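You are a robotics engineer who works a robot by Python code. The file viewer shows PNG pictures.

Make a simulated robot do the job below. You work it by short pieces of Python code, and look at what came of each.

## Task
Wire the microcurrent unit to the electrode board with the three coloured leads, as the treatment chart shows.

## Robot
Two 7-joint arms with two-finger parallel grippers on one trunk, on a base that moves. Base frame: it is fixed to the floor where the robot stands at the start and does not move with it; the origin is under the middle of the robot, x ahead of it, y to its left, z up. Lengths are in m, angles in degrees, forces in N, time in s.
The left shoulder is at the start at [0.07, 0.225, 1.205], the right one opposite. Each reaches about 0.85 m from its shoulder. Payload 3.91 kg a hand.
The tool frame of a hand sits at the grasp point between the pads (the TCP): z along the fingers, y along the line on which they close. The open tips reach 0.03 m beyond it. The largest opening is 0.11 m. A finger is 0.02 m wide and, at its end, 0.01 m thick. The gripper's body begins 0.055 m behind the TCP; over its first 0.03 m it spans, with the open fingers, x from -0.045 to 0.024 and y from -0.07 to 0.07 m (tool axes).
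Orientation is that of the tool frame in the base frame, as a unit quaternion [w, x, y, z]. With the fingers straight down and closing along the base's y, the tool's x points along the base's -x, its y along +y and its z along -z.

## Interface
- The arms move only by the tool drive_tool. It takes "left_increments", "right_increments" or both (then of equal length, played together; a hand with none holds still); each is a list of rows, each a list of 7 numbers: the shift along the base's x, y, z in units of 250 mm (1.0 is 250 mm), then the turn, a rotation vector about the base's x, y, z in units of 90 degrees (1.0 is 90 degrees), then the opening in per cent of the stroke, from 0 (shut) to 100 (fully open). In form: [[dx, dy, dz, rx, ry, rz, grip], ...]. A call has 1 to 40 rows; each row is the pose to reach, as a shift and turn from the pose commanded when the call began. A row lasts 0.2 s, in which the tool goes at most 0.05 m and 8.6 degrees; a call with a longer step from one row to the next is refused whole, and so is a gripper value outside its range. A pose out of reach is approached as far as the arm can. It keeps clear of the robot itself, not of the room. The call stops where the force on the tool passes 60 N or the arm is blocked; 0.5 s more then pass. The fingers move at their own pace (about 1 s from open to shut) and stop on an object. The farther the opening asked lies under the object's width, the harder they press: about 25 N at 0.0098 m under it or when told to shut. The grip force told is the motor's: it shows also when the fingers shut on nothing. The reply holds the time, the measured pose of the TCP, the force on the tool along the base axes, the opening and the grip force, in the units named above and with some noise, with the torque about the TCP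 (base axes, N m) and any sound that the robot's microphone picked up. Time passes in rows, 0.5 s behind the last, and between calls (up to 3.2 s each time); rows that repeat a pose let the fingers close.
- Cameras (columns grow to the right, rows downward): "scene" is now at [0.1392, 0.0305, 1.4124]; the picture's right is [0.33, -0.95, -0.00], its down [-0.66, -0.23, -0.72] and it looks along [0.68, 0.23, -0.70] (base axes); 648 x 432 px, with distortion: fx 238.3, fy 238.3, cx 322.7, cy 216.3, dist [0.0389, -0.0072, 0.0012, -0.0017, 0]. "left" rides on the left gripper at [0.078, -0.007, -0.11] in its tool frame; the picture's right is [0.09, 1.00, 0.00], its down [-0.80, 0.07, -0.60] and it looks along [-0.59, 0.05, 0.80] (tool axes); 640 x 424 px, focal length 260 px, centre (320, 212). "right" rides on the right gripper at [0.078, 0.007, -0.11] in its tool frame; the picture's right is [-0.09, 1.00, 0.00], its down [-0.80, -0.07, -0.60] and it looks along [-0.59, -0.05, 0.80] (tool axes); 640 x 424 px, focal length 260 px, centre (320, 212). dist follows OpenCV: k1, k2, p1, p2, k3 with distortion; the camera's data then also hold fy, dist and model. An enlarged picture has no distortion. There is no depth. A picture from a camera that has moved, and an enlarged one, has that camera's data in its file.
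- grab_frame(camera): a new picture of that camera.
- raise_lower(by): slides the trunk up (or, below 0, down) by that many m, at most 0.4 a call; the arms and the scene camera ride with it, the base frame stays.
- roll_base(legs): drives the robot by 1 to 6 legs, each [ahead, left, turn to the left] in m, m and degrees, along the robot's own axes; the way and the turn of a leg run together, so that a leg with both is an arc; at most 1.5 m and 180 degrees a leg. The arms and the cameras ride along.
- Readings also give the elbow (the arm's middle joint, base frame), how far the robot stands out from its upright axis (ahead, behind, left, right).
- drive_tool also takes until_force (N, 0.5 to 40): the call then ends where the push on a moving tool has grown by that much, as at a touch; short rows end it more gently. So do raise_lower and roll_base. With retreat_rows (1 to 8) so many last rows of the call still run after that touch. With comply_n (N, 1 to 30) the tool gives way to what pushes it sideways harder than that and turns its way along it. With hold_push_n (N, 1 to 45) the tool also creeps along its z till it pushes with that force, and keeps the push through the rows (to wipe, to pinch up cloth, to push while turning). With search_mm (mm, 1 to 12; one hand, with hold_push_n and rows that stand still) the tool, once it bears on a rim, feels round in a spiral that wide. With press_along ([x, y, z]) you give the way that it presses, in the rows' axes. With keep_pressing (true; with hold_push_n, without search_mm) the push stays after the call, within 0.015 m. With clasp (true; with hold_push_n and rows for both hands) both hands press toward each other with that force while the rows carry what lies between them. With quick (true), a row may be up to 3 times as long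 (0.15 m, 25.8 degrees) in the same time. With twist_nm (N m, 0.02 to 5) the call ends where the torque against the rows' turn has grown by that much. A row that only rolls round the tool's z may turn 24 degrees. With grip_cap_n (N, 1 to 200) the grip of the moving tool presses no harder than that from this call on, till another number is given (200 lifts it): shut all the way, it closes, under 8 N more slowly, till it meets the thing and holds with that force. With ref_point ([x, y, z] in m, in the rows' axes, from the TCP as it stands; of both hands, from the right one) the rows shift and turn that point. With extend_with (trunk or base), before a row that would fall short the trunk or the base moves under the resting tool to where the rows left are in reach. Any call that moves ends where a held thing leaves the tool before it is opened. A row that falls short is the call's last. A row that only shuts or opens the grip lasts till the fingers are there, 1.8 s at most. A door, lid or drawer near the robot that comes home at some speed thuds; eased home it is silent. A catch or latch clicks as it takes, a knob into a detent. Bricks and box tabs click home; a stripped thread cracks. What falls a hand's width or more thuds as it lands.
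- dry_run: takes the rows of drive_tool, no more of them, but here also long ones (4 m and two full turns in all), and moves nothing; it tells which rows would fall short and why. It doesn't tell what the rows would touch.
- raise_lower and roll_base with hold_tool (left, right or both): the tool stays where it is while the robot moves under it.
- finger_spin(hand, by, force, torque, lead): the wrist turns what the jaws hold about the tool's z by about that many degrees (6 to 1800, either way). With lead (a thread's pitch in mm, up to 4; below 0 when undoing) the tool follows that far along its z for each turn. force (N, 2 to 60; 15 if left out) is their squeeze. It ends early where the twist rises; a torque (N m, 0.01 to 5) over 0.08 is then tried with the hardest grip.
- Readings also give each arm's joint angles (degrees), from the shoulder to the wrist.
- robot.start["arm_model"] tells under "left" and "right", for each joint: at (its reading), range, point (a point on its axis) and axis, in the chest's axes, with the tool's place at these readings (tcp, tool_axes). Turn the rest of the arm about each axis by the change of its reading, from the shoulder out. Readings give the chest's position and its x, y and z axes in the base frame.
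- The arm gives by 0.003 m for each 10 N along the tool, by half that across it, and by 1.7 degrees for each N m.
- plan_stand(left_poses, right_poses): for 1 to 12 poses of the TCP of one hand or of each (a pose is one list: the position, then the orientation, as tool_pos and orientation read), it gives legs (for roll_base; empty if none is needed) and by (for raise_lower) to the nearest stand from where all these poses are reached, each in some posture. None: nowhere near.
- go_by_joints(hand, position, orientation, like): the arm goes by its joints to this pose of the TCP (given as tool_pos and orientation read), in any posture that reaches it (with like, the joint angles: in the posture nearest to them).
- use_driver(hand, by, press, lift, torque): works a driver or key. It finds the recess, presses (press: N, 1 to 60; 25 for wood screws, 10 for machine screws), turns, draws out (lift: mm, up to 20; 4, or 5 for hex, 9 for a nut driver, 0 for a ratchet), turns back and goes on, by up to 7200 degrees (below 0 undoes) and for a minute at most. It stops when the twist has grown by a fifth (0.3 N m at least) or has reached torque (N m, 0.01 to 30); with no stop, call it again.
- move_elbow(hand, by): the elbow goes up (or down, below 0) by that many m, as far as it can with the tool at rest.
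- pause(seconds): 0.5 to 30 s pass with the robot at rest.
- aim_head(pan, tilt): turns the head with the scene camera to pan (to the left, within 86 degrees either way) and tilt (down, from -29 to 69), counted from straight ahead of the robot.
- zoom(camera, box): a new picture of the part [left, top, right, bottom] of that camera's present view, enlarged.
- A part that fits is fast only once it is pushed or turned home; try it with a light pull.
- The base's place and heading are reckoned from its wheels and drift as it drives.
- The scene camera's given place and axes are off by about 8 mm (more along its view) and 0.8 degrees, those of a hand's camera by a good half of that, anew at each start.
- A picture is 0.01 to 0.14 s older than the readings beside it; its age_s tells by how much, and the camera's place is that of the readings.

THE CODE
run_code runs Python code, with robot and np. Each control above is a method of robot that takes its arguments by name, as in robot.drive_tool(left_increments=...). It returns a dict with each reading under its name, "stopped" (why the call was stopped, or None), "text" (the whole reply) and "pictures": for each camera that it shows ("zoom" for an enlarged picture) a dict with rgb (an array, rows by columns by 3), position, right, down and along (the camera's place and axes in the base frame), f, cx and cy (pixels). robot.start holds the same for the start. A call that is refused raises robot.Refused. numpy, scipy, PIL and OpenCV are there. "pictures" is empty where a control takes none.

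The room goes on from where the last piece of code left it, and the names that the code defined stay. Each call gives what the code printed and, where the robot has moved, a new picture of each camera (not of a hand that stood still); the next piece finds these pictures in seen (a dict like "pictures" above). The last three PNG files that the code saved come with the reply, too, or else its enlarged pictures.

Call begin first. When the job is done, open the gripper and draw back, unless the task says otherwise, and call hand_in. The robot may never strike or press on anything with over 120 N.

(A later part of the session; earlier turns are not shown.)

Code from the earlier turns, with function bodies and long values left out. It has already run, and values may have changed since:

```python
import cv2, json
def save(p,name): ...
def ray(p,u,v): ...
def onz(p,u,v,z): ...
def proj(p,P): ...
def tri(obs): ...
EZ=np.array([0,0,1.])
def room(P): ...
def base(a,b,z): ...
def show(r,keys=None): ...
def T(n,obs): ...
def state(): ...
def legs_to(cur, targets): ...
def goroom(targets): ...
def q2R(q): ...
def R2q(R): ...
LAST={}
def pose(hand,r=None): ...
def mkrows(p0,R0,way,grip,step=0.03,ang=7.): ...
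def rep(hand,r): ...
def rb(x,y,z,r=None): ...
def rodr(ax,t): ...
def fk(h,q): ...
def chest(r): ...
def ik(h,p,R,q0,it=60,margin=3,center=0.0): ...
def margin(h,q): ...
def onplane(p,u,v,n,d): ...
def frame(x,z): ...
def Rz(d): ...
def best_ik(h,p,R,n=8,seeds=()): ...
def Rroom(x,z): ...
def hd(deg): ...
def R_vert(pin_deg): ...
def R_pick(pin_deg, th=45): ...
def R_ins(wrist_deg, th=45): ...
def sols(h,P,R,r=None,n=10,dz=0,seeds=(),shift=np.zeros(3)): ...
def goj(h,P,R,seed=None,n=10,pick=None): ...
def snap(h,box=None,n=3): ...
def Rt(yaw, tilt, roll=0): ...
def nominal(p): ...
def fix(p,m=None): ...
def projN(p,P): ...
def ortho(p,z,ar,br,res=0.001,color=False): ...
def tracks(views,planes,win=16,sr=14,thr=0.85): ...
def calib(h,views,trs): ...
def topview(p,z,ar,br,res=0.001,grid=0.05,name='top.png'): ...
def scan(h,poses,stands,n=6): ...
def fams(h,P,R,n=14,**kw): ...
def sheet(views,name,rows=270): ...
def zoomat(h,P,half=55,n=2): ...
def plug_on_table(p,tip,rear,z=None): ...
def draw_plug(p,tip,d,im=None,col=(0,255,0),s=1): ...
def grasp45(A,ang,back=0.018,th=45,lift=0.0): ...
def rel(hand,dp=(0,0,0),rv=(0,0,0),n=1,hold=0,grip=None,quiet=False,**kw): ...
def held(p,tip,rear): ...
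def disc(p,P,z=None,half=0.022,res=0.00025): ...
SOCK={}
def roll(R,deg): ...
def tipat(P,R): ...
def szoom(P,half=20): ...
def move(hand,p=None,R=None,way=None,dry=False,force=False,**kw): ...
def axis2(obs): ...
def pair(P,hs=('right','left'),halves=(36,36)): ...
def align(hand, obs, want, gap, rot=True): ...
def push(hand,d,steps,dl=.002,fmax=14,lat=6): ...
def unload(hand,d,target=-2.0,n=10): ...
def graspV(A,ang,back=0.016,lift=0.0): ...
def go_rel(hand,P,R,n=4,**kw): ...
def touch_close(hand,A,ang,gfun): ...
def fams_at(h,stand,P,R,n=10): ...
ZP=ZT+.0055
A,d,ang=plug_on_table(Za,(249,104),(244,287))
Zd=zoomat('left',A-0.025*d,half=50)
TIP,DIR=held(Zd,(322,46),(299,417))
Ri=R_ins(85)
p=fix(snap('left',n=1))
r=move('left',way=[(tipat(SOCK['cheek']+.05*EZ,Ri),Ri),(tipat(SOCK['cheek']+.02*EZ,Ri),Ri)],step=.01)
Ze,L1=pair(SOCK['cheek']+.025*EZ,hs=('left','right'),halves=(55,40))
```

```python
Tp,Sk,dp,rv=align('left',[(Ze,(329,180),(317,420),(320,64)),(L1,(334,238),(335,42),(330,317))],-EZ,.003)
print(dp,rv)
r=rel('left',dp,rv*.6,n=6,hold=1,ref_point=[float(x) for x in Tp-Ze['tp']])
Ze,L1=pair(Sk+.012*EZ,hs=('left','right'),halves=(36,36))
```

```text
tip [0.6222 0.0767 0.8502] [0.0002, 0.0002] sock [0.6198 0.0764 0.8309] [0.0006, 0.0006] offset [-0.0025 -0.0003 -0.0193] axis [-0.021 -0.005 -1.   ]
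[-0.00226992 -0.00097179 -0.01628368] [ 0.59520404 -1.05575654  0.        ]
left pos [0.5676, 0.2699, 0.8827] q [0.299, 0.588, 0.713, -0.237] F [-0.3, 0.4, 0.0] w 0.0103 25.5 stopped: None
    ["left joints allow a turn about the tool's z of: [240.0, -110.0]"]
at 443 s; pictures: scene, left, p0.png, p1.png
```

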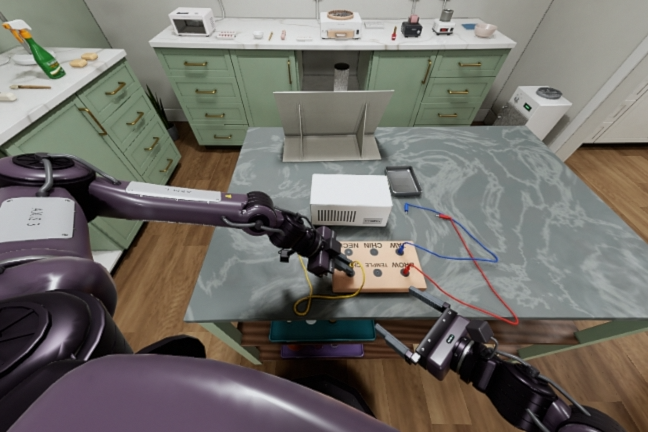

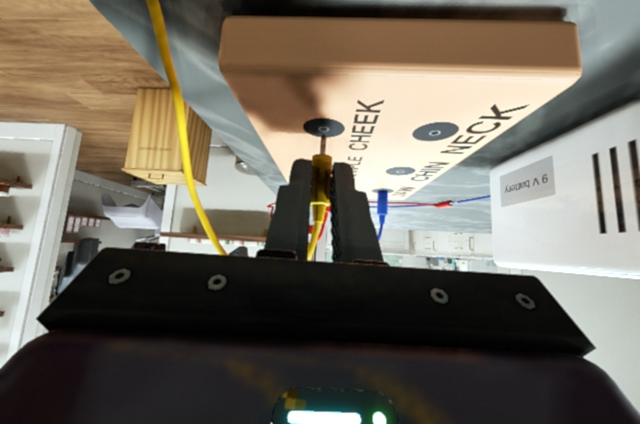

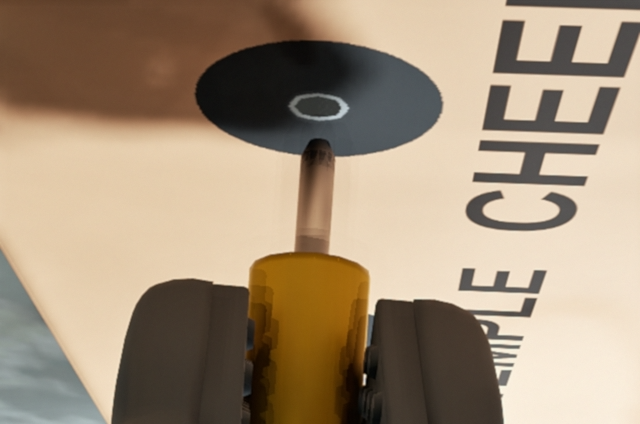

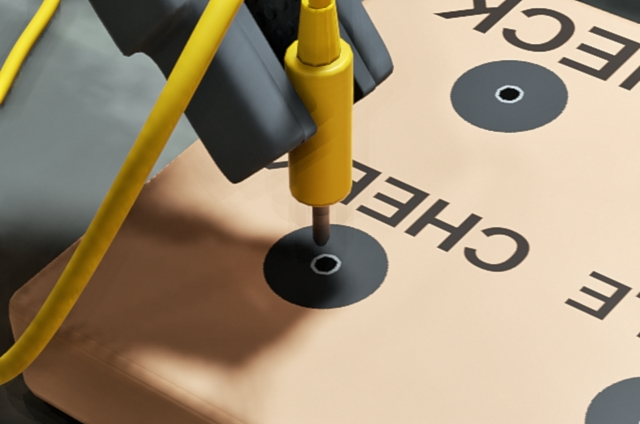

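```python
Tp,Sk,dp,rv=align('left',[(Ze,(319,139),(303,420),(319,106)),(L1,(321,246),(319,55),(325,264))],-EZ,.001)
r=rel('left',dp,n=2,hold=1)
r=push('left',-EZ,4,fmax=7)
if r['left_wrist_force'][2]<7: r=push('left',-EZ,9,fmax=15)
Ze,L1=pair(Sk+.012*EZ,hs=('left','right'))
```

```text
tip [0.6192 0.0769 0.8355] [0.0005, 0.0005] sock [0.6191 0.0759 0.8316] [0.0006, 0.0006] offset [-0.0001 -0.001  -0.004 ] axis [-0.     0.001 -1.   ]
left pos [0.5684, 0.2697, 0.8808] q [0.299, 0.588, 0.713, -0.237] F [-0.5, -1.4, 0.8] w 0.0103 24.8 stopped: None
    ["left joints allow a turn about the tool's z of: [240.0, -120.0]"]
0 [0.6211 0.0973 0.8782] F [-0.2 -0.3 -0.6] w 0.0103  []
1 [0.6203 0.0983 0.8761] F [-0.1  0.5 -0.3] w 0.0103  []
2 [0.6214 0.0987 0.8747] F [-0.2  1.9  3.6] w 0.0103  []
3 [0.6222 0.098  0.8722] F [0.7 0.6 3.1] w 0.0103  []
0 [0.6206 0.0991 0.8712] F [0.1 0.5 3.5] w 0.0103  []
1 [0.6206 0.0994 0.871 ] F [0.5 0.8 5. ] w 0.0103  []
2 [0.6217 0.099  0.8699] F [0.2 1.4 8.6] w 0.0103  []
3 [0.62   0.0991 0.868 ] F [0.4 2.7 9.2] w 0.0103  []
4 [0.62   0.0993 0.8658] F [-0.8  2.4  9. ] w 0.0103  []
5 [0.6207 0.0988 0.8642] F [0.2 1.6 8.4] w 0.0103  ['heard: snap']
6 [0.6207 0.099  0.8639] F [ 1.6  2.6 14.1] w 0.0103  []
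7 [0.6208 0.0991 0.8638] F [-0.5  4.  18. ] w 0.0103  []
at 456 s; pictures: scene, left, p0.png, p1.png
```

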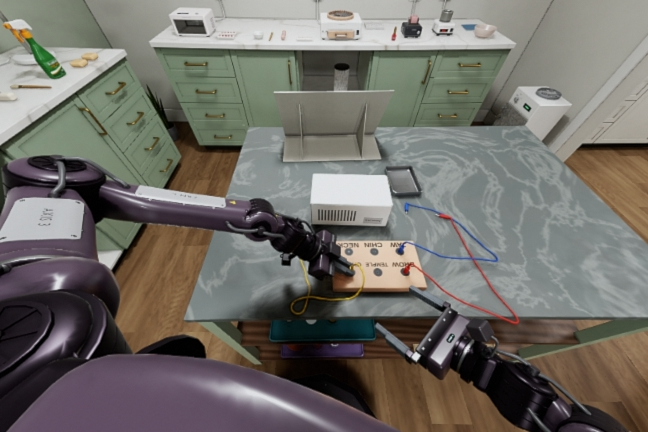

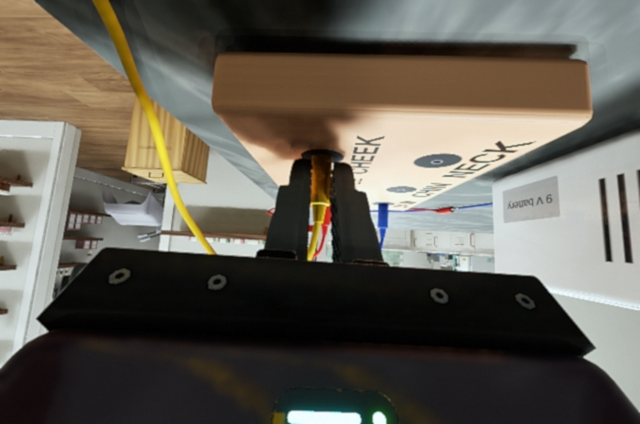

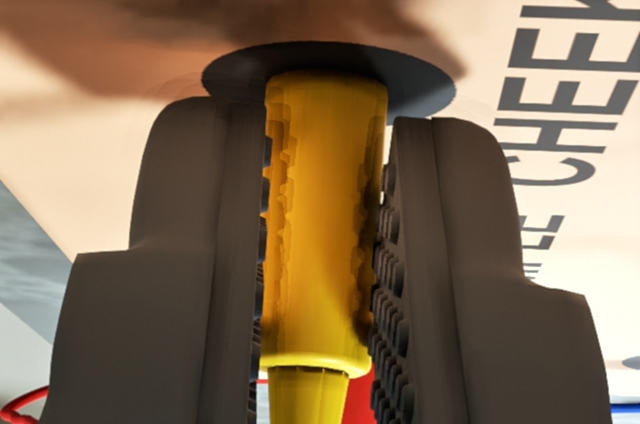

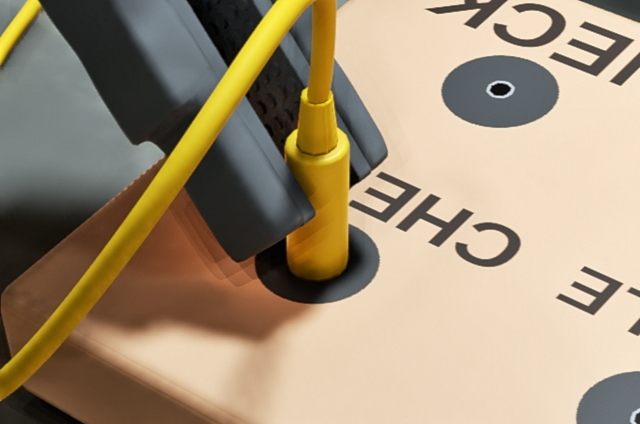

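```python
unload('left',-EZ,-2.3)
r=rel('left',(0,0,-.0008),hold=1)
r=rel('left',grip=26,hold=3)
R0=pose('left')[1];r=rel('left',-R0.apply([0,0,1])*.05,n=8)
r=rel('left',base(.02,.02,.08),n=7)
L1=zoomat('right',Sk+base(0,-.05,.02),half=90,n=1);save(L1,'p1.png')
r=move('left',base(.72,.28,1.05),Rt(40,0),ang=6);print(r['left_joint angles'])
r=move('right',base(.48,-.10,1.02),R_pick(50,62),step=.02)
save(szoom(base(.72,0,.8),125),'s.png')
```

```text
[0.6209 0.0988 0.8639] [-0.9  4.1 13.2] []
[0.6208 0.0986 0.864 ] [0.2 1.2 5.4] []
[0.6208 0.0985 0.8641] [ 1.3 -1.4  0.9] []
[0.6208 0.0985 0.8642] [ 0.4 -1.8 -1. ] []
[0.6208 0.0984 0.8643] [ 0.4 -1.5 -4.4] []
axial -4.8
left pos [0.5682, 0.2687, 0.8643] q [0.299, 0.587, 0.714, -0.237] F [0.3, 0.1, -2.9] w 0.0103 25.1 stopped: None
    ["left joints allow a turn about the tool's z of: [240.0, -120.0]"]
left pos [0.5679, 0.2692, 0.8646] q [0.299, 0.588, 0.714, -0.236] F [-0.4, 0.4, 0.4] w 0.0285 0.1 stopped: None
    ["left joints allow a turn about the tool's z of: [240.0, -120.0]"]
left pos [0.5594, 0.3049, 0.9017] q [0.299, 0.588, 0.713, -0.237] F [0.0, 0.2, -0.2] w 0.0285 0.0 stopped: None
    ["left joints allow a turn about the tool's z of: [230.0, -110.0]"]
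left pos [0.574, 0.3295, 0.9823] q [0.298, 0.588, 0.714, -0.236] F [0.2, 0.2, 0.0] w 0.0285 0.1 stopped: None
    ["left joints allow a turn about the tool's z of: [230.0, -110.0]"]
left pos [0.6138, 0.4702, 1.0501] q [0.002, 0.882, 0.472, 0.0] F [0.7, 0.3, 0.5] w 0.0285 0.1 stopped: None
    ["left joints allow a turn about the tool's z of: [190.0, -150.0]"]
[127.6, 58.3, -122.5, 109.3, -84.0, 17.7, 18.6]
right pos [0.49, 0.0383, 1.02] q [-0.28, 0.719, 0.467, 0.433] F [-0.3, 0.7, 0.3] w 0.1096 0.0 stopped: None
    ["right joints allow a turn about the tool's z of: [290.0, -50.0]"]
at 477 s; pictures: scene, right, left, p1.png, s.png
```

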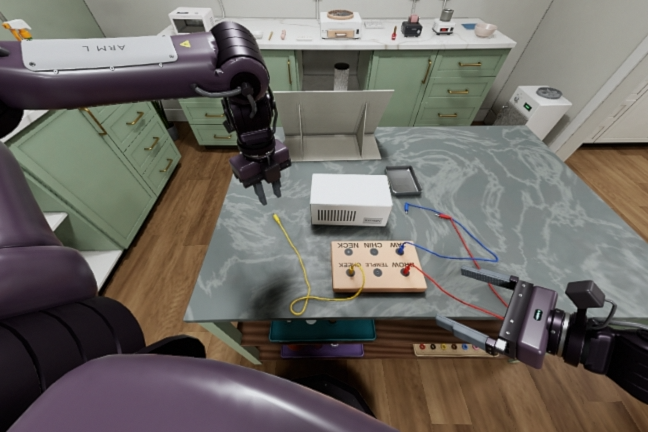

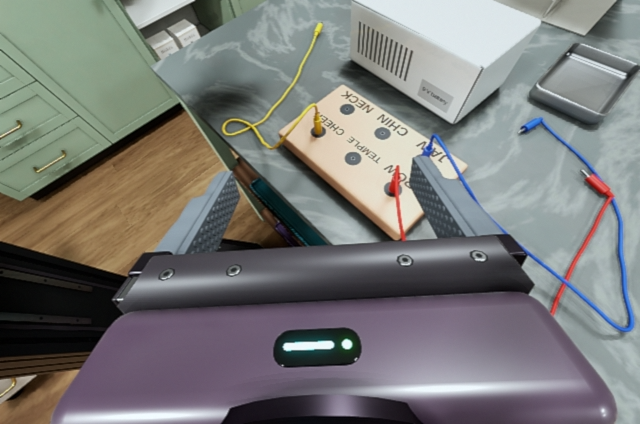

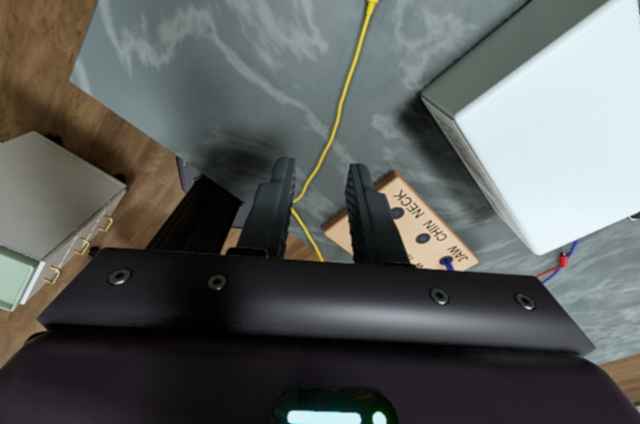

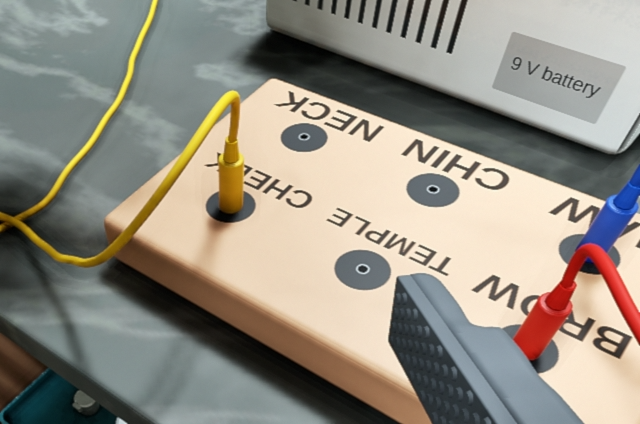

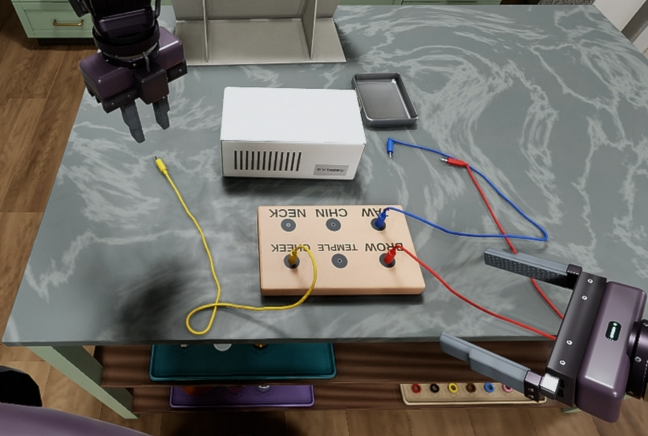

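```python
r=goroom([(0.215,0.0,-66)])
print(room(np.array(r['left_tool_pos'])),room(np.array(r['right_tool_pos'])),r['chest position'],r['stands out'])
r=robot.aim_head(pan=45,tilt=45)
LAST['r']=state()
for n_,(P,R) in {'look':(base(1.0,.06,1.0),R_vert(180)),'s1':(base(.985,-.02,.875),R_vert(180)),'s4':(base(.985,.145,.875),R_vert(180)),'blue':(base(.87,-.14,.83),R_vert(180)),'red':(base(.84,-.25,.83),R_vert(72)),'yel':(base(.83,.31,.83),R_vert(31))}.items():
    print(n_,fams('left',P,R))
```

```text
[[  0.086  -0.155   0.   ]
 [  0.      0.    -44.   ]]
stopped None room [ 0.213 -0.009  0.   ] -66.1
[ 0.6683244  -0.29336826  1.0505    ] [ 0.23277271 -0.40219777  1.0201    ] [0.2054, 0.0528, 1.2362] [0.511, 0.265, 0.548, 0.595]
look [(30, [-10, 117, -41, 65, -51, 45, -40]), (28, [128, 47, 108, 63, 56, 42, 37]), (18, [-25, 129, -56, 72, -5, 53, -7]), (12, [158, 52, 126, 72, -11, 52, -12])]
s1 [(24, [98, 41, 123, 58, 59, 25, 52]), (18, [-48, 119, -24, 68, -18, 40, -9]), (11, [68, 84, -88, 52, -73, 10, -54]), (10, [25, 33, 69, 60, -54, -105, -133])]
s4 [(29, [32, 99, -77, 55, -55, 31, -57]), (25, [111, 62, 122, 57, 49, 34, 27]), (13, [12, 46, 89, 49, -67, -102, -137]), (13, [10, 43, 60, 53, 59, -102, 119])]
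blue [(22, [89, 10, 118, 80, 62, 4, 65]), (18, [66, 81, -90, 79, -66, 1, -25]), (12, [-54, 118, 1, 86, -35, 20, -3]), (9, [19, 9, 58, 84, -47, -106, -126])]
red [(19, [87, -1, 116, 72, 65, 5, -25]), (13, [18, 10, 32, 81, -7, -102, 112])]
yel [(26, [109, 74, 110, 75, 53, 14, -146]), (18, [-42, 105, -87, 78, 42, 20, -154]), (12, [-8, 20, 97, 80, 24, -103, -23])]
at 483 s; pictures: scene, right, left
```

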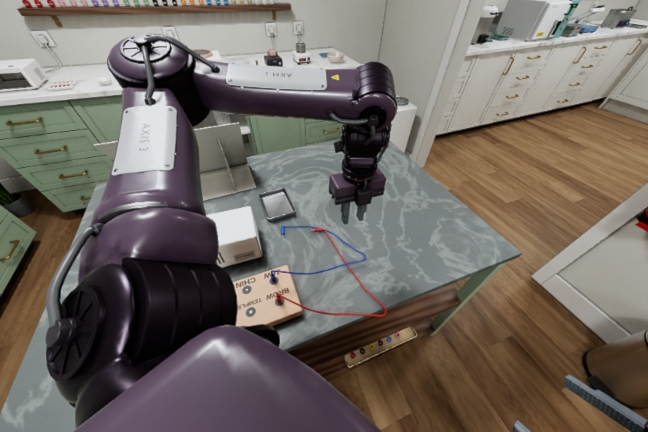

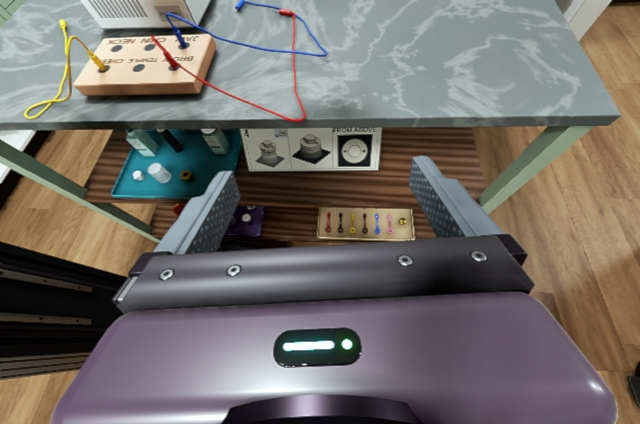

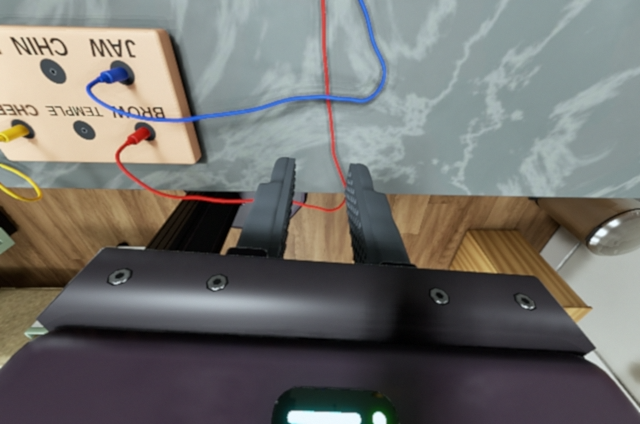

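```python
g=seen['scene']
print('stand corner',room(onz(g,256,189,.803)).round(3))
r=move('left',way=[(base(.88,-.10,1.04),R_vert(180)),(base(.97,.05,1.02),R_vert(180))],step=.02,grip=60);print(r['left_joint angles'])
U0=fix(snap('left',n=1))
r=move('left',base(.985,.06,.94),R_vert(180),step=.012,until_force=5);print(r['left_joint angles'])
U1=fix(snap('left',n=1));save(U0,'p0.png')
```

```text
stand corner [ 1.166 -0.106  0.803]
Traceback (most recent call last):
  File "code63", line 4, in <module>
    r=move('left',way=[(base(.88,-.10,1.04),R_vert(180)),(base(.97,.05,1.02),R_vert(180))],step=.02,grip=60);print(r['left_joint angles'])
  File "code33", line 6, in move
    if 'short' in t and not force: raise RuntimeError(t)
                                   ^^^^^^^^^^^^^^^^^^^^^
RuntimeError: left hand would fall short: row 6, 7, 8, 9, 10, 11, 12, 13, 14, 15, 16, 17, 18, 19, 20, 21, 22, 23, 24 (row 6: joint 3, 5 at its end (1 is at the shoulder); short by 0.013 m and 0.0 degrees; another posture of the arm reaches the last pose; with extend_with the robot looks for a place from which the rows are in reach)
at 484 s; pictures: scene
```

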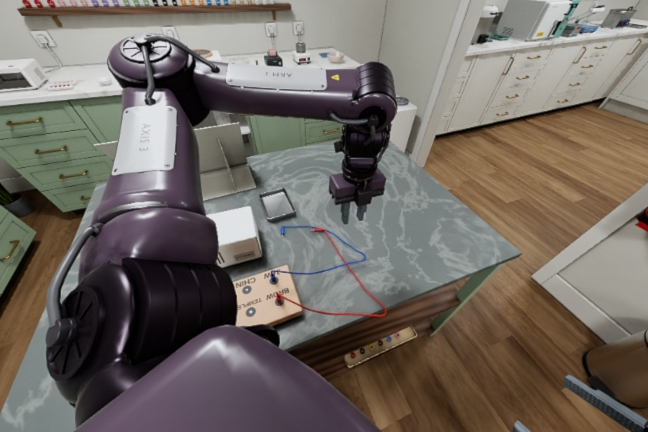

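```python
r=state();cp,cR=chest(r);q0=np.array(r['left_joint angles'])
Pg,Rg=base(.84,-.08,1.10),R_vert(180)
print(fams('left',Pg,Rg,n=20))
o=sols('left',Pg,Rg,r=r,n=0,seeds=[[130,30,118,85,60,30,45]]);q1=o[0][1];print(q1.round())
for t in np.linspace(0,1,9):
    P,RR,pts,_=fk('left',q0+(q1-q0)*t);print(room(cp+cR@P).round(2),room(cp+cR@pts[3]).round(2),room(cp+cR@pts[5]).round(2))
```

```text
[(27, [143, 4, 110, 108, 48, 43, 37]), (14, [11, 133, -28, 105, -65, 37, -15])]
[135.   2. 104. 106.  60.  39.  43.]
[ 0.67 -0.29  1.05] [ 0.73 -0.01  1.33] [ 0.67 -0.29  1.24]
[ 0.52 -0.43  1.26] [ 0.71 -0.03  1.36] [ 0.56 -0.32  1.41]
[ 0.33 -0.36  1.5 ] [ 0.69 -0.05  1.39] [ 0.46 -0.23  1.55]
[ 0.23 -0.11  1.66] [ 0.67 -0.07  1.41] [ 0.41 -0.07  1.64]
[0.29 0.2  1.68] [ 0.65 -0.08  1.42] [0.45 0.11 1.65]
[0.5  0.39 1.57] [ 0.64 -0.1   1.44] [0.58 0.22 1.59]
[0.74 0.38 1.39] [ 0.61 -0.12  1.44] [0.73 0.22 1.49]
[0.88 0.18 1.21] [ 0.59 -0.14  1.45] [0.83 0.1  1.38]
[ 0.84 -0.08  1.1 ] [ 0.56 -0.16  1.45] [ 0.84 -0.08  1.29]
at 484 s; pictures: scene
```

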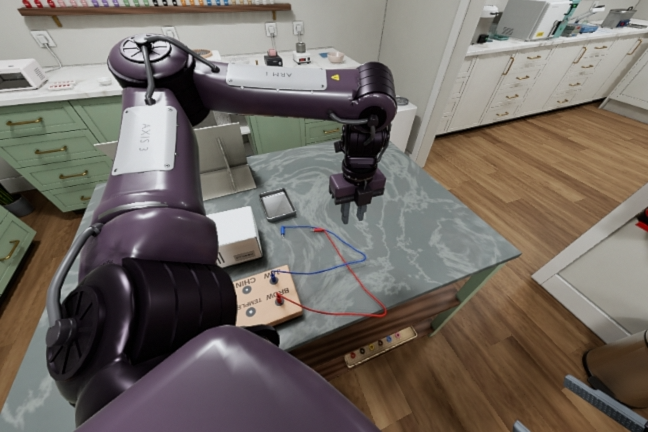

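```python
r=move('left',base(.68,-.27,1.15),None,step=.02)
Pg=base(.80,-.02,1.17)
try:
    r=goj('left',Pg,R_vert(180),seed=[135,10,110,105,55,40,45],n=0)
except Exception as ex: print('refused',ex)
```

```text
left pos [0.7278, -0.0675, 1.151] q [0.001, 0.994, 0.11, 0.0] F [-0.5, -0.1, 0.3] w 0.0285 0.0 stopped: None
    ["left joints allow a turn about the tool's z of: [180.0, -150.0]"]
like [144.  -3.  92. 114.  64.  48.  34.]
refused it found no way there; nothing moved
at 487 s; pictures: scene, left
```

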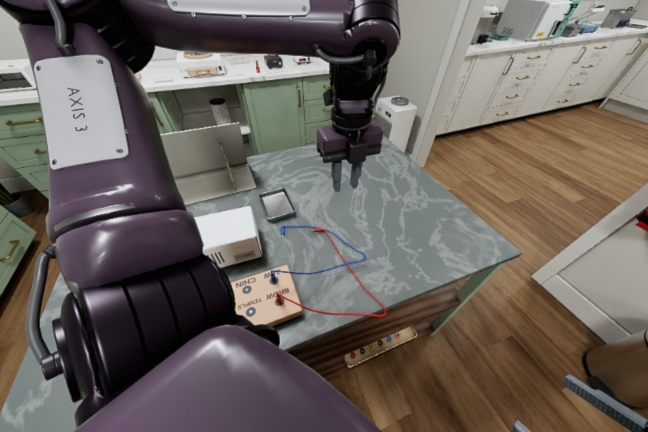

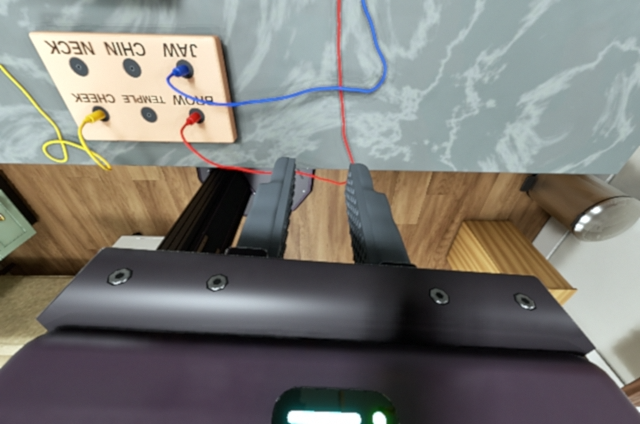

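```python
r=goj('left',base(.85,-.03,1.15),R_vert(180),seed=[20,135,-45,100,-65,40,-30],n=0)
r=robot.raise_lower(by=-0.07);LAST['r']=r;print(r['chest position'],r['left_tool_pos'])
r=move('left',way=[(base(.97,.05,1.02),R_vert(180))],step=.02,grip=60);print(r['left_joint angles'])
U0=fix(snap('left',n=1))
r=move('left',base(.985,.06,.94),R_vert(180),step=.012,until_force=5);print(r['left_joint angles'])
U1=fix(snap('left',n=1));save(U0,'p0.png')
```

```text
like [ 17. 139. -34. 102. -69.  44. -26.]
left pos [0.8238, 0.2089, 1.1507] q [0.0, 0.99, 0.143, -0.002] F [-0.8, -0.2, 0.4] w 0.0285 0.0 stopped: None
[17.4, 139.4, -33.7, 102.4, -70.2, 43.5, -26.2]
[0.2055, 0.0551, 1.1668] [0.8246, 0.2097, 1.0808]
left pos [0.9174, 0.319, 1.0193] q [0.001, 0.99, 0.14, 0.001] F [-0.7, -1.1, -0.4] w 0.0665 0.0 stopped: None
    ["left joints allow a turn about the tool's z of: [220.0, -230.0]"]
[2.4, 128.0, -43.8, 74.1, -61.0, 47.1, -43.6]
left pos [0.9273, 0.3359, 0.9369] q [0.002, 0.99, 0.143, -0.002] F [-0.1, -0.1, -0.2] w 0.0665 0.1 stopped: None
    ["left joints allow a turn about the tool's z of: [220.0, -230.0]"]
[0.1, 118.0, -45.3, 70.2, -55.3, 41.0, -42.2]
at 504 s; pictures: scene, right, left, p0.png
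```

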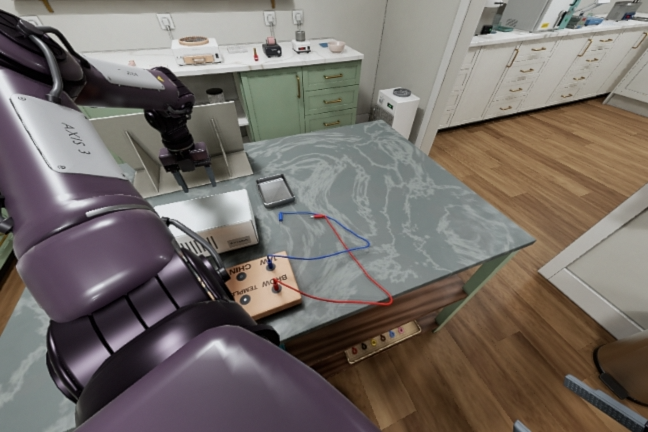

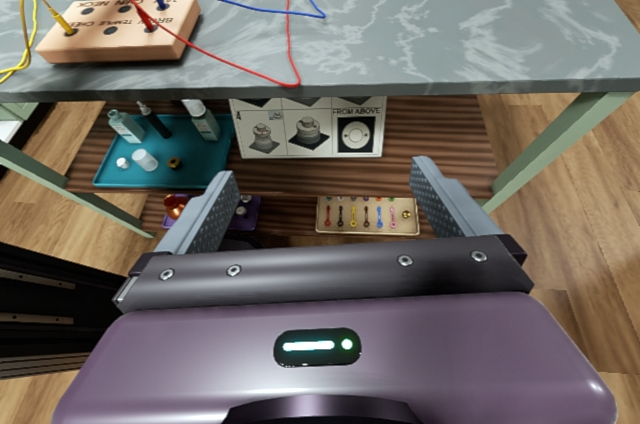

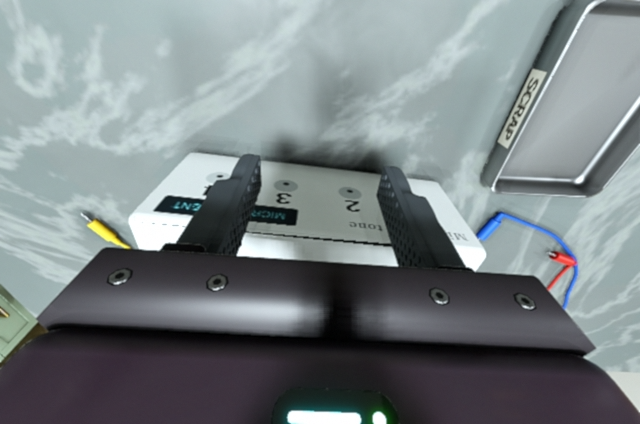

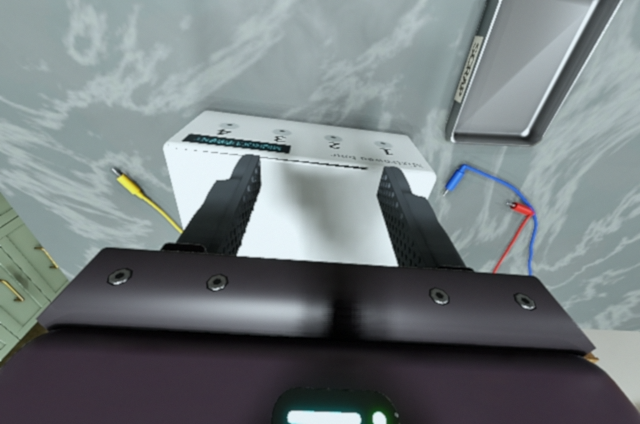

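```python
UV=[]
for a_,b_,z_ in((.985,.06,.975),(.99,.06,.885),(.985,.125,.91),(.985,.0,.91)):
    r=move('left',base(a_,b_,z_),R_vert(180),step=.012,grip=100,until_force=6,quiet=True);print(r['stopped'],r['left_joint angles'])
    UV.append(fix(snap('left',box=[160,70,480,282],n=1)))
sheet(UV,'p0.png',rows=424)
```

```text
None [0.0, 122.4, -44.3, 70.8, -57.6, 44.0, -43.3]
None [-3.8, 111.8, -43.3, 67.5, -51.9, 37.2, -41.5]
None [6.9, 116.3, -59.4, 68.3, -48.3, 42.1, -44.9]
None [-14.1, 115.0, -28.9, 69.3, -55.4, 37.4, -36.1]
at 525 s; pictures: scene, left, p0.png
```

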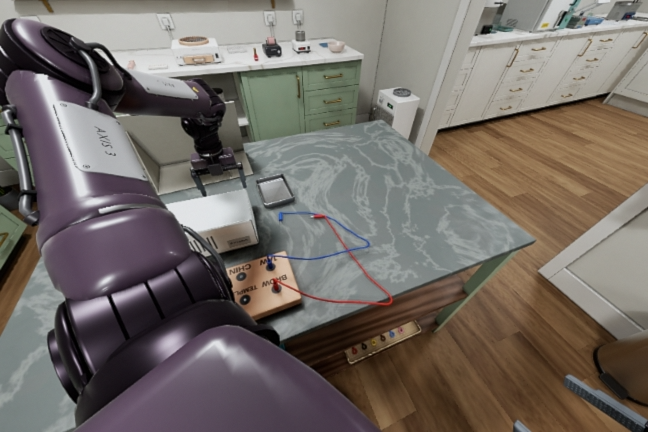

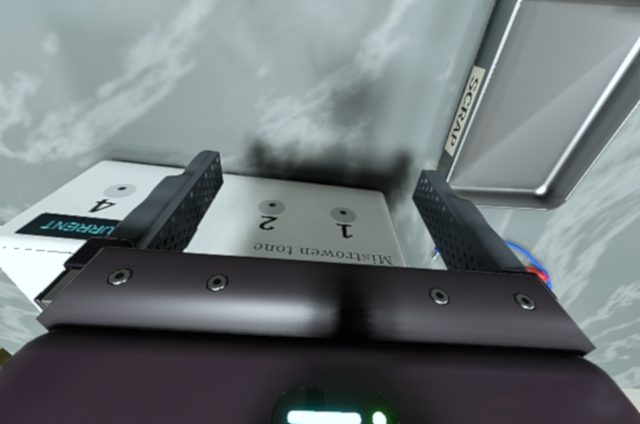

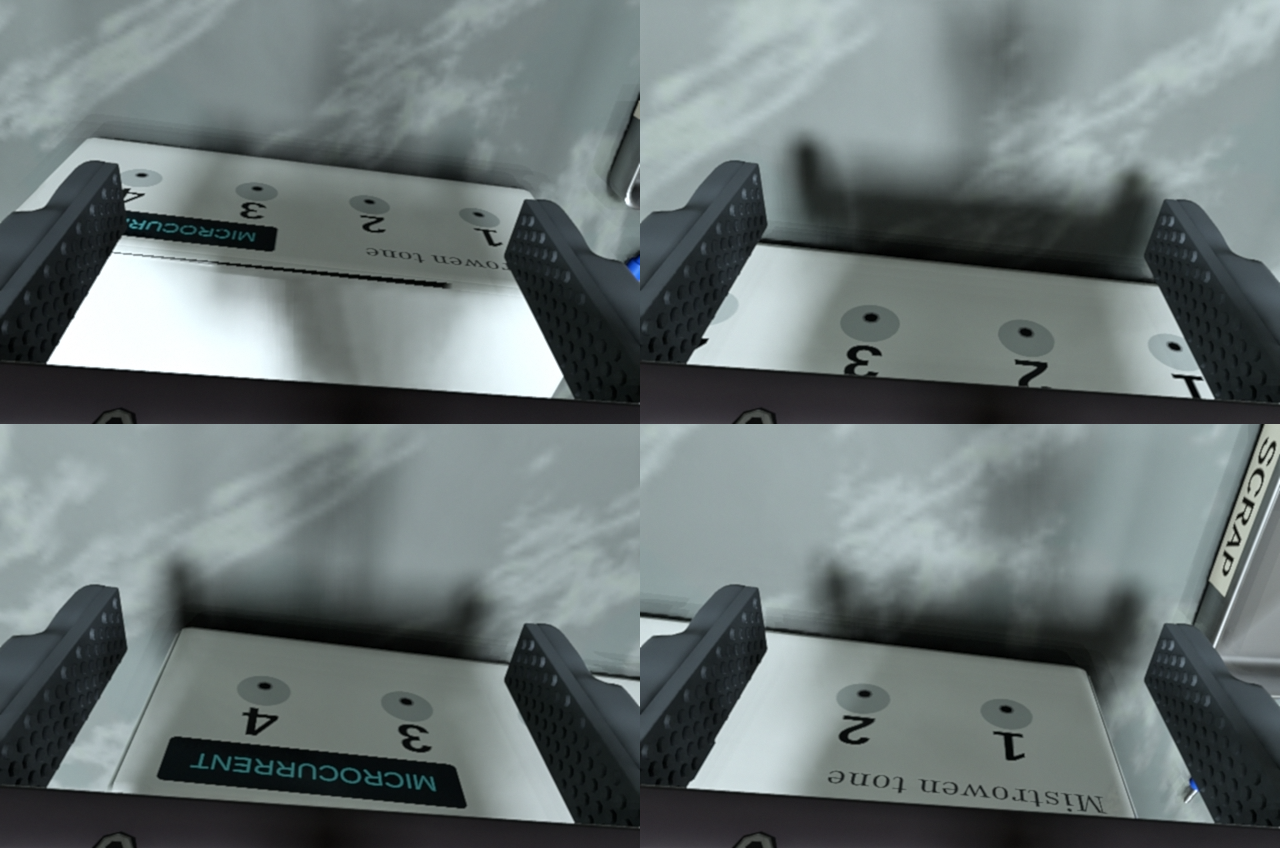

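```python
def dot(p,u,v,w=9):
    g=cv2.cvtColor(p['rgb'],cv2.COLOR_RGB2GRAY).astype(float)[v-w:v+w+1,u-w-2:u+w+3];t=(g.min()+np.median(g))/2
    from scipy import ndimage as ndi
    lab,n=ndi.label(g<t);k=np.unravel_index(g[3:-3,3:-3].argmin(),g[3:-3,3:-3].shape);l=lab[k[0]+3,k[1]+3]
    W=np.clip(t-g,0,None)*(lab==l);yy,xx=np.indices(g.shape)
    return (p,u-w-2+(W*xx).sum()/W.sum(),v-w+(W*yy).sum()/W.sum())
Full=fix(snap('left',n=1))
US={}
US[1]=T('s1',[dot(UV[0],479,215),dot(UV[1],534,346),dot(UV[3],366,285)])
US[2]=T('s2',[dot(UV[0],369,202),dot(UV[1],386,332),dot(UV[3],223,270)])
US[3]=T('s3',[dot(UV[0],257,189),dot(UV[1],231,317),dot(UV[2],405,277)])
US[4]=T('s4',[dot(UV[0],142,175),dot(UV[2],264,262),dot(Full,122,188,5)])
for k in US: print(room(US[k]).round(4))
T('corner -b bottom',[(UV[0],524,190),(UV[3],444,245)])
print(room(onz(UV[2],183,205,.803)),room(onz(UV[3],444,245,.803)))
r=move('left',way=[(base(.985,0,.99),None),(base(.87,-.15,.98),R_vert(180)),(base(.865,-.15,.90),R_vert(180))],step=.02,grip=30);print(r['left_joint angles'])
Za=zoomat('left',base(.86,-.17,ZP),half=90);save(Za,'p0.png')
```

```text
s1 [ 0.94  -0.021  0.85 ] [0.0006, 0.0004, 0.0005]
s2 [0.942 0.033 0.85 ] [0.0006, 0.0004, 0.0005]
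s3 [0.941 0.088 0.846] [0.0004, 0.0002, 0.0006]
s4 [0.944 0.143 0.849] [0.0007, 0.0007, 0.0008]
[ 0.9401 -0.0214  0.8501]
[0.9418 0.0333 0.8501]
[0.9405 0.0882 0.8464]
[0.9443 0.1435 0.8492]
corner -b bottom [ 0.933 -0.062  0.803] [0.0002, 0.0002]
[0.93843756 0.18433582 0.803     ] [ 0.93284829 -0.0622898   0.803     ]
left pos [0.8723, 0.0973, 0.9029] q [0.001, 0.99, 0.138, -0.001] F [-0.4, -0.3, 0.4] w 0.0328 0.1 stopped: None
    ["left joints allow a turn about the tool's z of: [180.0, -190.0]"]
[-19.4, 118.3, -8.1, 94.8, -57.9, 24.2, -9.7]
at 533 s; pictures: scene, left, p0.png
```

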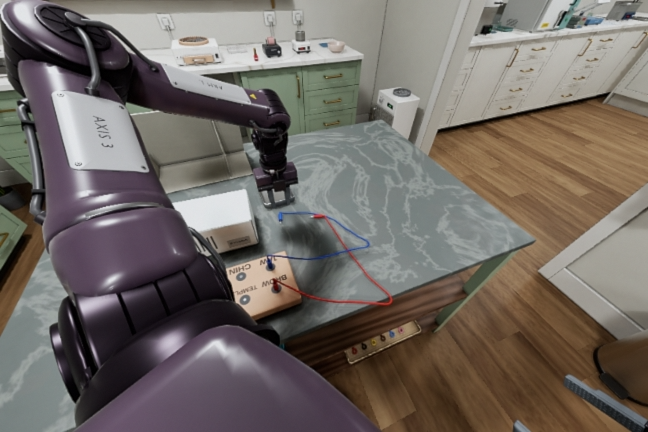

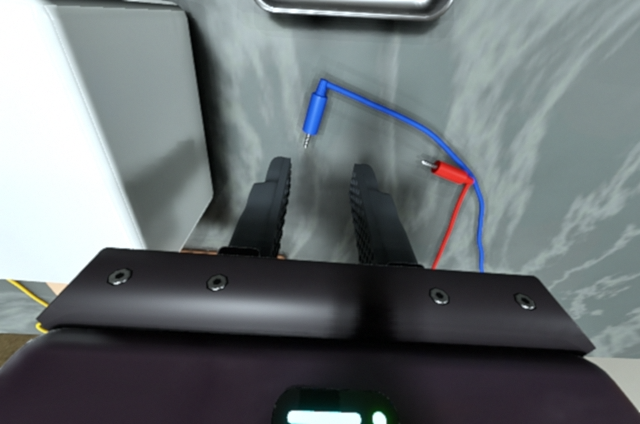

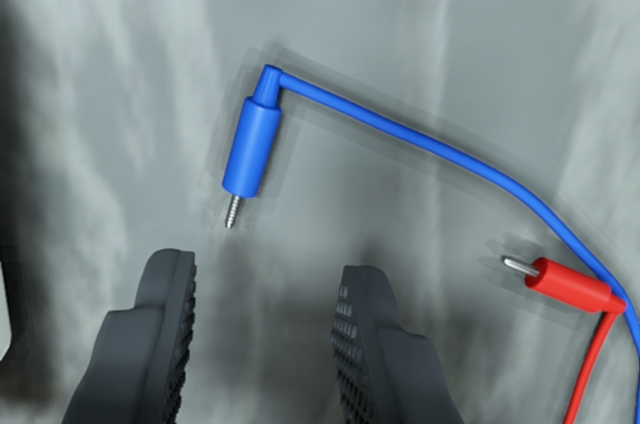

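```python
INS=178.65
for k in US:
    b_=room(US[k])[1];US[k]=base(0.9417+0.0235*(b_-0.061),b_,0.8492)
A,d,ang=plug_on_table(Za,(228,228),(273,66))
A2,d2,ang2=plug_on_table(Za,(503,260),(624,307))
F=fix(snap('left',n=1))
print('unit side top',[room(onz(F,u,v,.909)).round(4) for u,v in((60,30),(140,235))],'bottom',[room(onz(F,u,v,.802)).round(4) for u,v in((188,12),(213,192))])
# width of the gripper's bar: its corners lie near tool x=+0.024
for u,v in((103,249),(38,318),(535,274),(595,351)):
    o,dd=ray(F,u,v);o=F['tR'].inv().apply(o-F['tp']);dd=F['tR'].inv().apply(dd);print([(o+dd*(x-o[0])/dd[0]).round(4) for x in(.024,.02)])
P,R=graspV(A,ang,lift=0.001)
print([room(P+R.apply([x,y,-.055])).round(3) for x in(-.045,.024) for y in(-.07,.07)])
save(szoom(base(.86,-.12,.92),55),'s.png')
```

```text
tip [ 0.8522 -0.1394  0.8065] len 0.0523 dir 168.5
tip [ 0.849  -0.2369  0.8065] len 0.0531 dir 74.1
unit side top [array([ 0.9273, -0.0658,  0.909 ]), array([ 0.8436, -0.063 ,  0.909 ])] bottom [array([ 0.9326, -0.0623,  0.802 ]), array([ 0.7998, -0.0571,  0.802 ])]
[array([ 0.024 , -0.0549, -0.0578]), array([ 0.02  , -0.0587, -0.0542])]
[array([ 0.024 , -0.0549, -0.0755]), array([ 0.02  , -0.0588, -0.0733])]
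[array([ 0.024 ,  0.0545, -0.0562]), array([ 0.02  ,  0.0596, -0.0525])]
[array([ 0.024 ,  0.0536, -0.0762]), array([ 0.02  ,  0.0586, -0.0741])]
[array([ 0.851, -0.068,  0.887]), array([ 0.824, -0.205,  0.887]), array([ 0.919, -0.081,  0.887]), array([ 0.891, -0.219,  0.887])]
at 533 s; pictures: scene, s.png
```

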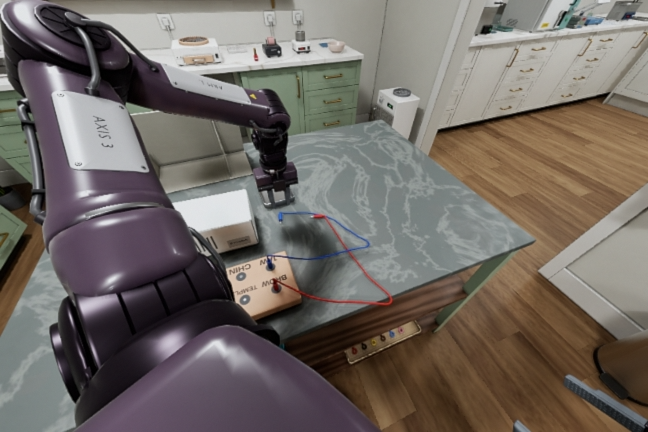

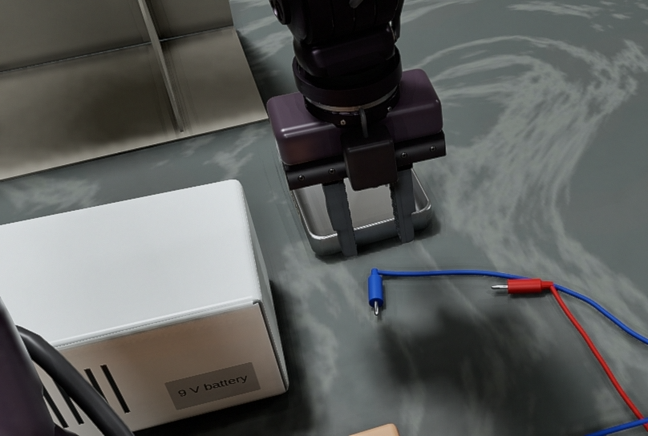

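```python
gV=lambda A,ang,lift:graspV(A,ang,back=.016,lift=lift)
P,R=gV(A,ang,.06);r=move('left',P,R,step=.01,ang=4)
P,R=gV(A,ang,.014);r=move('left',P,R,step=.006,until_force=4);print(r['left_joint angles'])
Zc=zoomat('left',A-0.025*d,half=50)
save(draw_plug(Zc,A,d),'zc.png')
```

```text
left pos [0.8873, 0.1095, 0.8901] q [0.0, 0.999, 0.045, 0.0] F [0.5, 0.2, -0.4] w 0.0328 0.0 stopped: None
    ["left joints allow a turn about the tool's z of: [180.0, -200.0]"]
left pos [0.8873, 0.1067, 0.8443] q [0.0, 0.999, 0.04, -0.001] F [0.0, -0.7, -0.5] w 0.0328 0.1 stopped: None
    ["left joints allow a turn about the tool's z of: [180.0, -200.0]"]
[-33.0, 117.2, -4.9, 89.3, -49.0, 23.0, -20.5]
at 540 s; pictures: scene, left, zc.png
```

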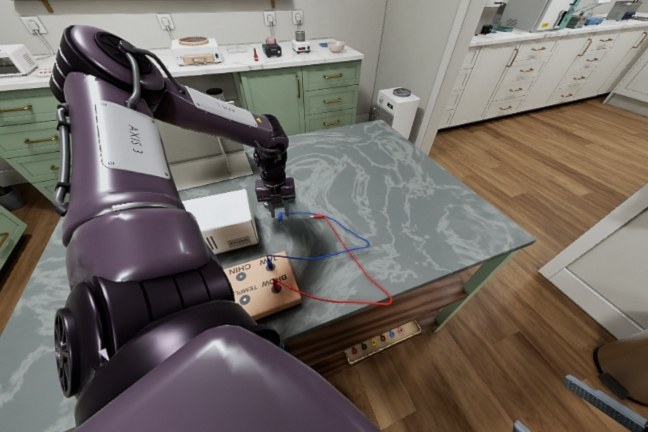

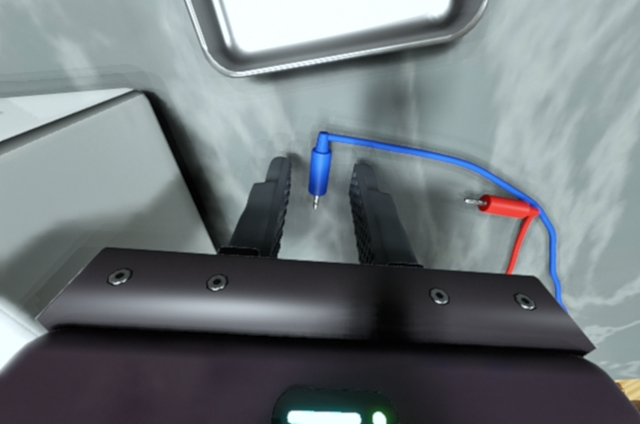

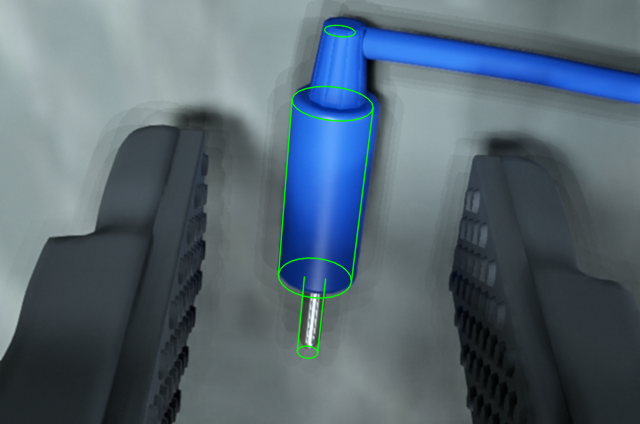

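```python
r=touch_close('left',A,ang,gV)
Zd=zoomat('left',A-0.025*d,half=50);save(draw_plug(Zd,A,d),'p0.png')
print(Zd['tp'],Zd['tR'].inv().apply(A-Zd['tp']))
r=rel('left',(0,0,.03),n=6);r=rel('left',base(0,-.01,.07),n=6)
Ze=zoomat('left',np.array(r['left_tool_pos'])+q2R(r['left_orientation']).apply([-.005,0,.025]),half=50);save(Ze,'p1.png')
```

```text
left pos [0.8861, 0.1096, 0.8358] q [0.0, 0.999, 0.041, 0.003] F [0.1, 0.0, -0.7] w 0.0328 0.1 stopped: None
    ["left joints allow a turn about the tool's z of: [180.0, -200.0]"]
left pos [0.8861, 0.1084, 0.83] q [0.0, 0.999, 0.041, 0.003] F [-0.2, -0.3, -0.3] w 0.0328 0.5 stopped: stopped in row 11 (left hand): the force on the tool changed by as much as was asked; the commanded pose now lies on the row's line, as far along as the tool got
    ["left joints allow a turn about the tool's z of: [180.0, -200.0]", "stopped in row 11 (left hand): the force on the tool changed by as much as was asked; the commanded pose now lies on the row's line, as far along as the tool got"]
F [ 0.2 -0.2  0.3]
left pos [0.8861, 0.1085, 0.83] q [0.001, 0.999, 0.041, 0.003] F [-0.3, -0.6, 0.1] w 0.0328 0.0 stopped: None
    ["left joints allow a turn about the tool's z of: [180.0, -200.0]"]
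left pos [0.8863, 0.108, 0.83] q [0.0, 0.999, 0.041, 0.003] F [-0.5, -0.4, -0.6] w 0.0131 0.1 stopped: None
    ["left joints allow a turn about the tool's z of: [180.0, -200.0]"]
left pos [0.8866, 0.1087, 0.8299] q [0.0, 0.999, 0.041, 0.002] F [0.8, 0.2, 0.4] w 0.0107 24.8 stopped: None
    ["left joints allow a turn about the tool's z of: [180.0, -200.0]"]
[0.8866 0.1087 0.8299] [-0.0297652   0.00082989  0.02328134]
left pos [0.8852, 0.1075, 0.8593] q [0.0, 0.999, 0.041, 0.002] F [-0.4, 1.1, -0.8] w 0.0107 25.7 stopped: None
    ["left joints allow a turn about the tool's z of: [180.0, -200.0]"]
left pos [0.8876, 0.0987, 0.9298] q [0.0, 0.999, 0.041, 0.002] F [-0.3, 0.4, -0.8] w 0.0107 24.8 stopped: None
    ["left joints allow a turn about the tool's z of: [170.0, -200.0]"]
at 555 s; pictures: scene, left, p0.png, p1.png
```

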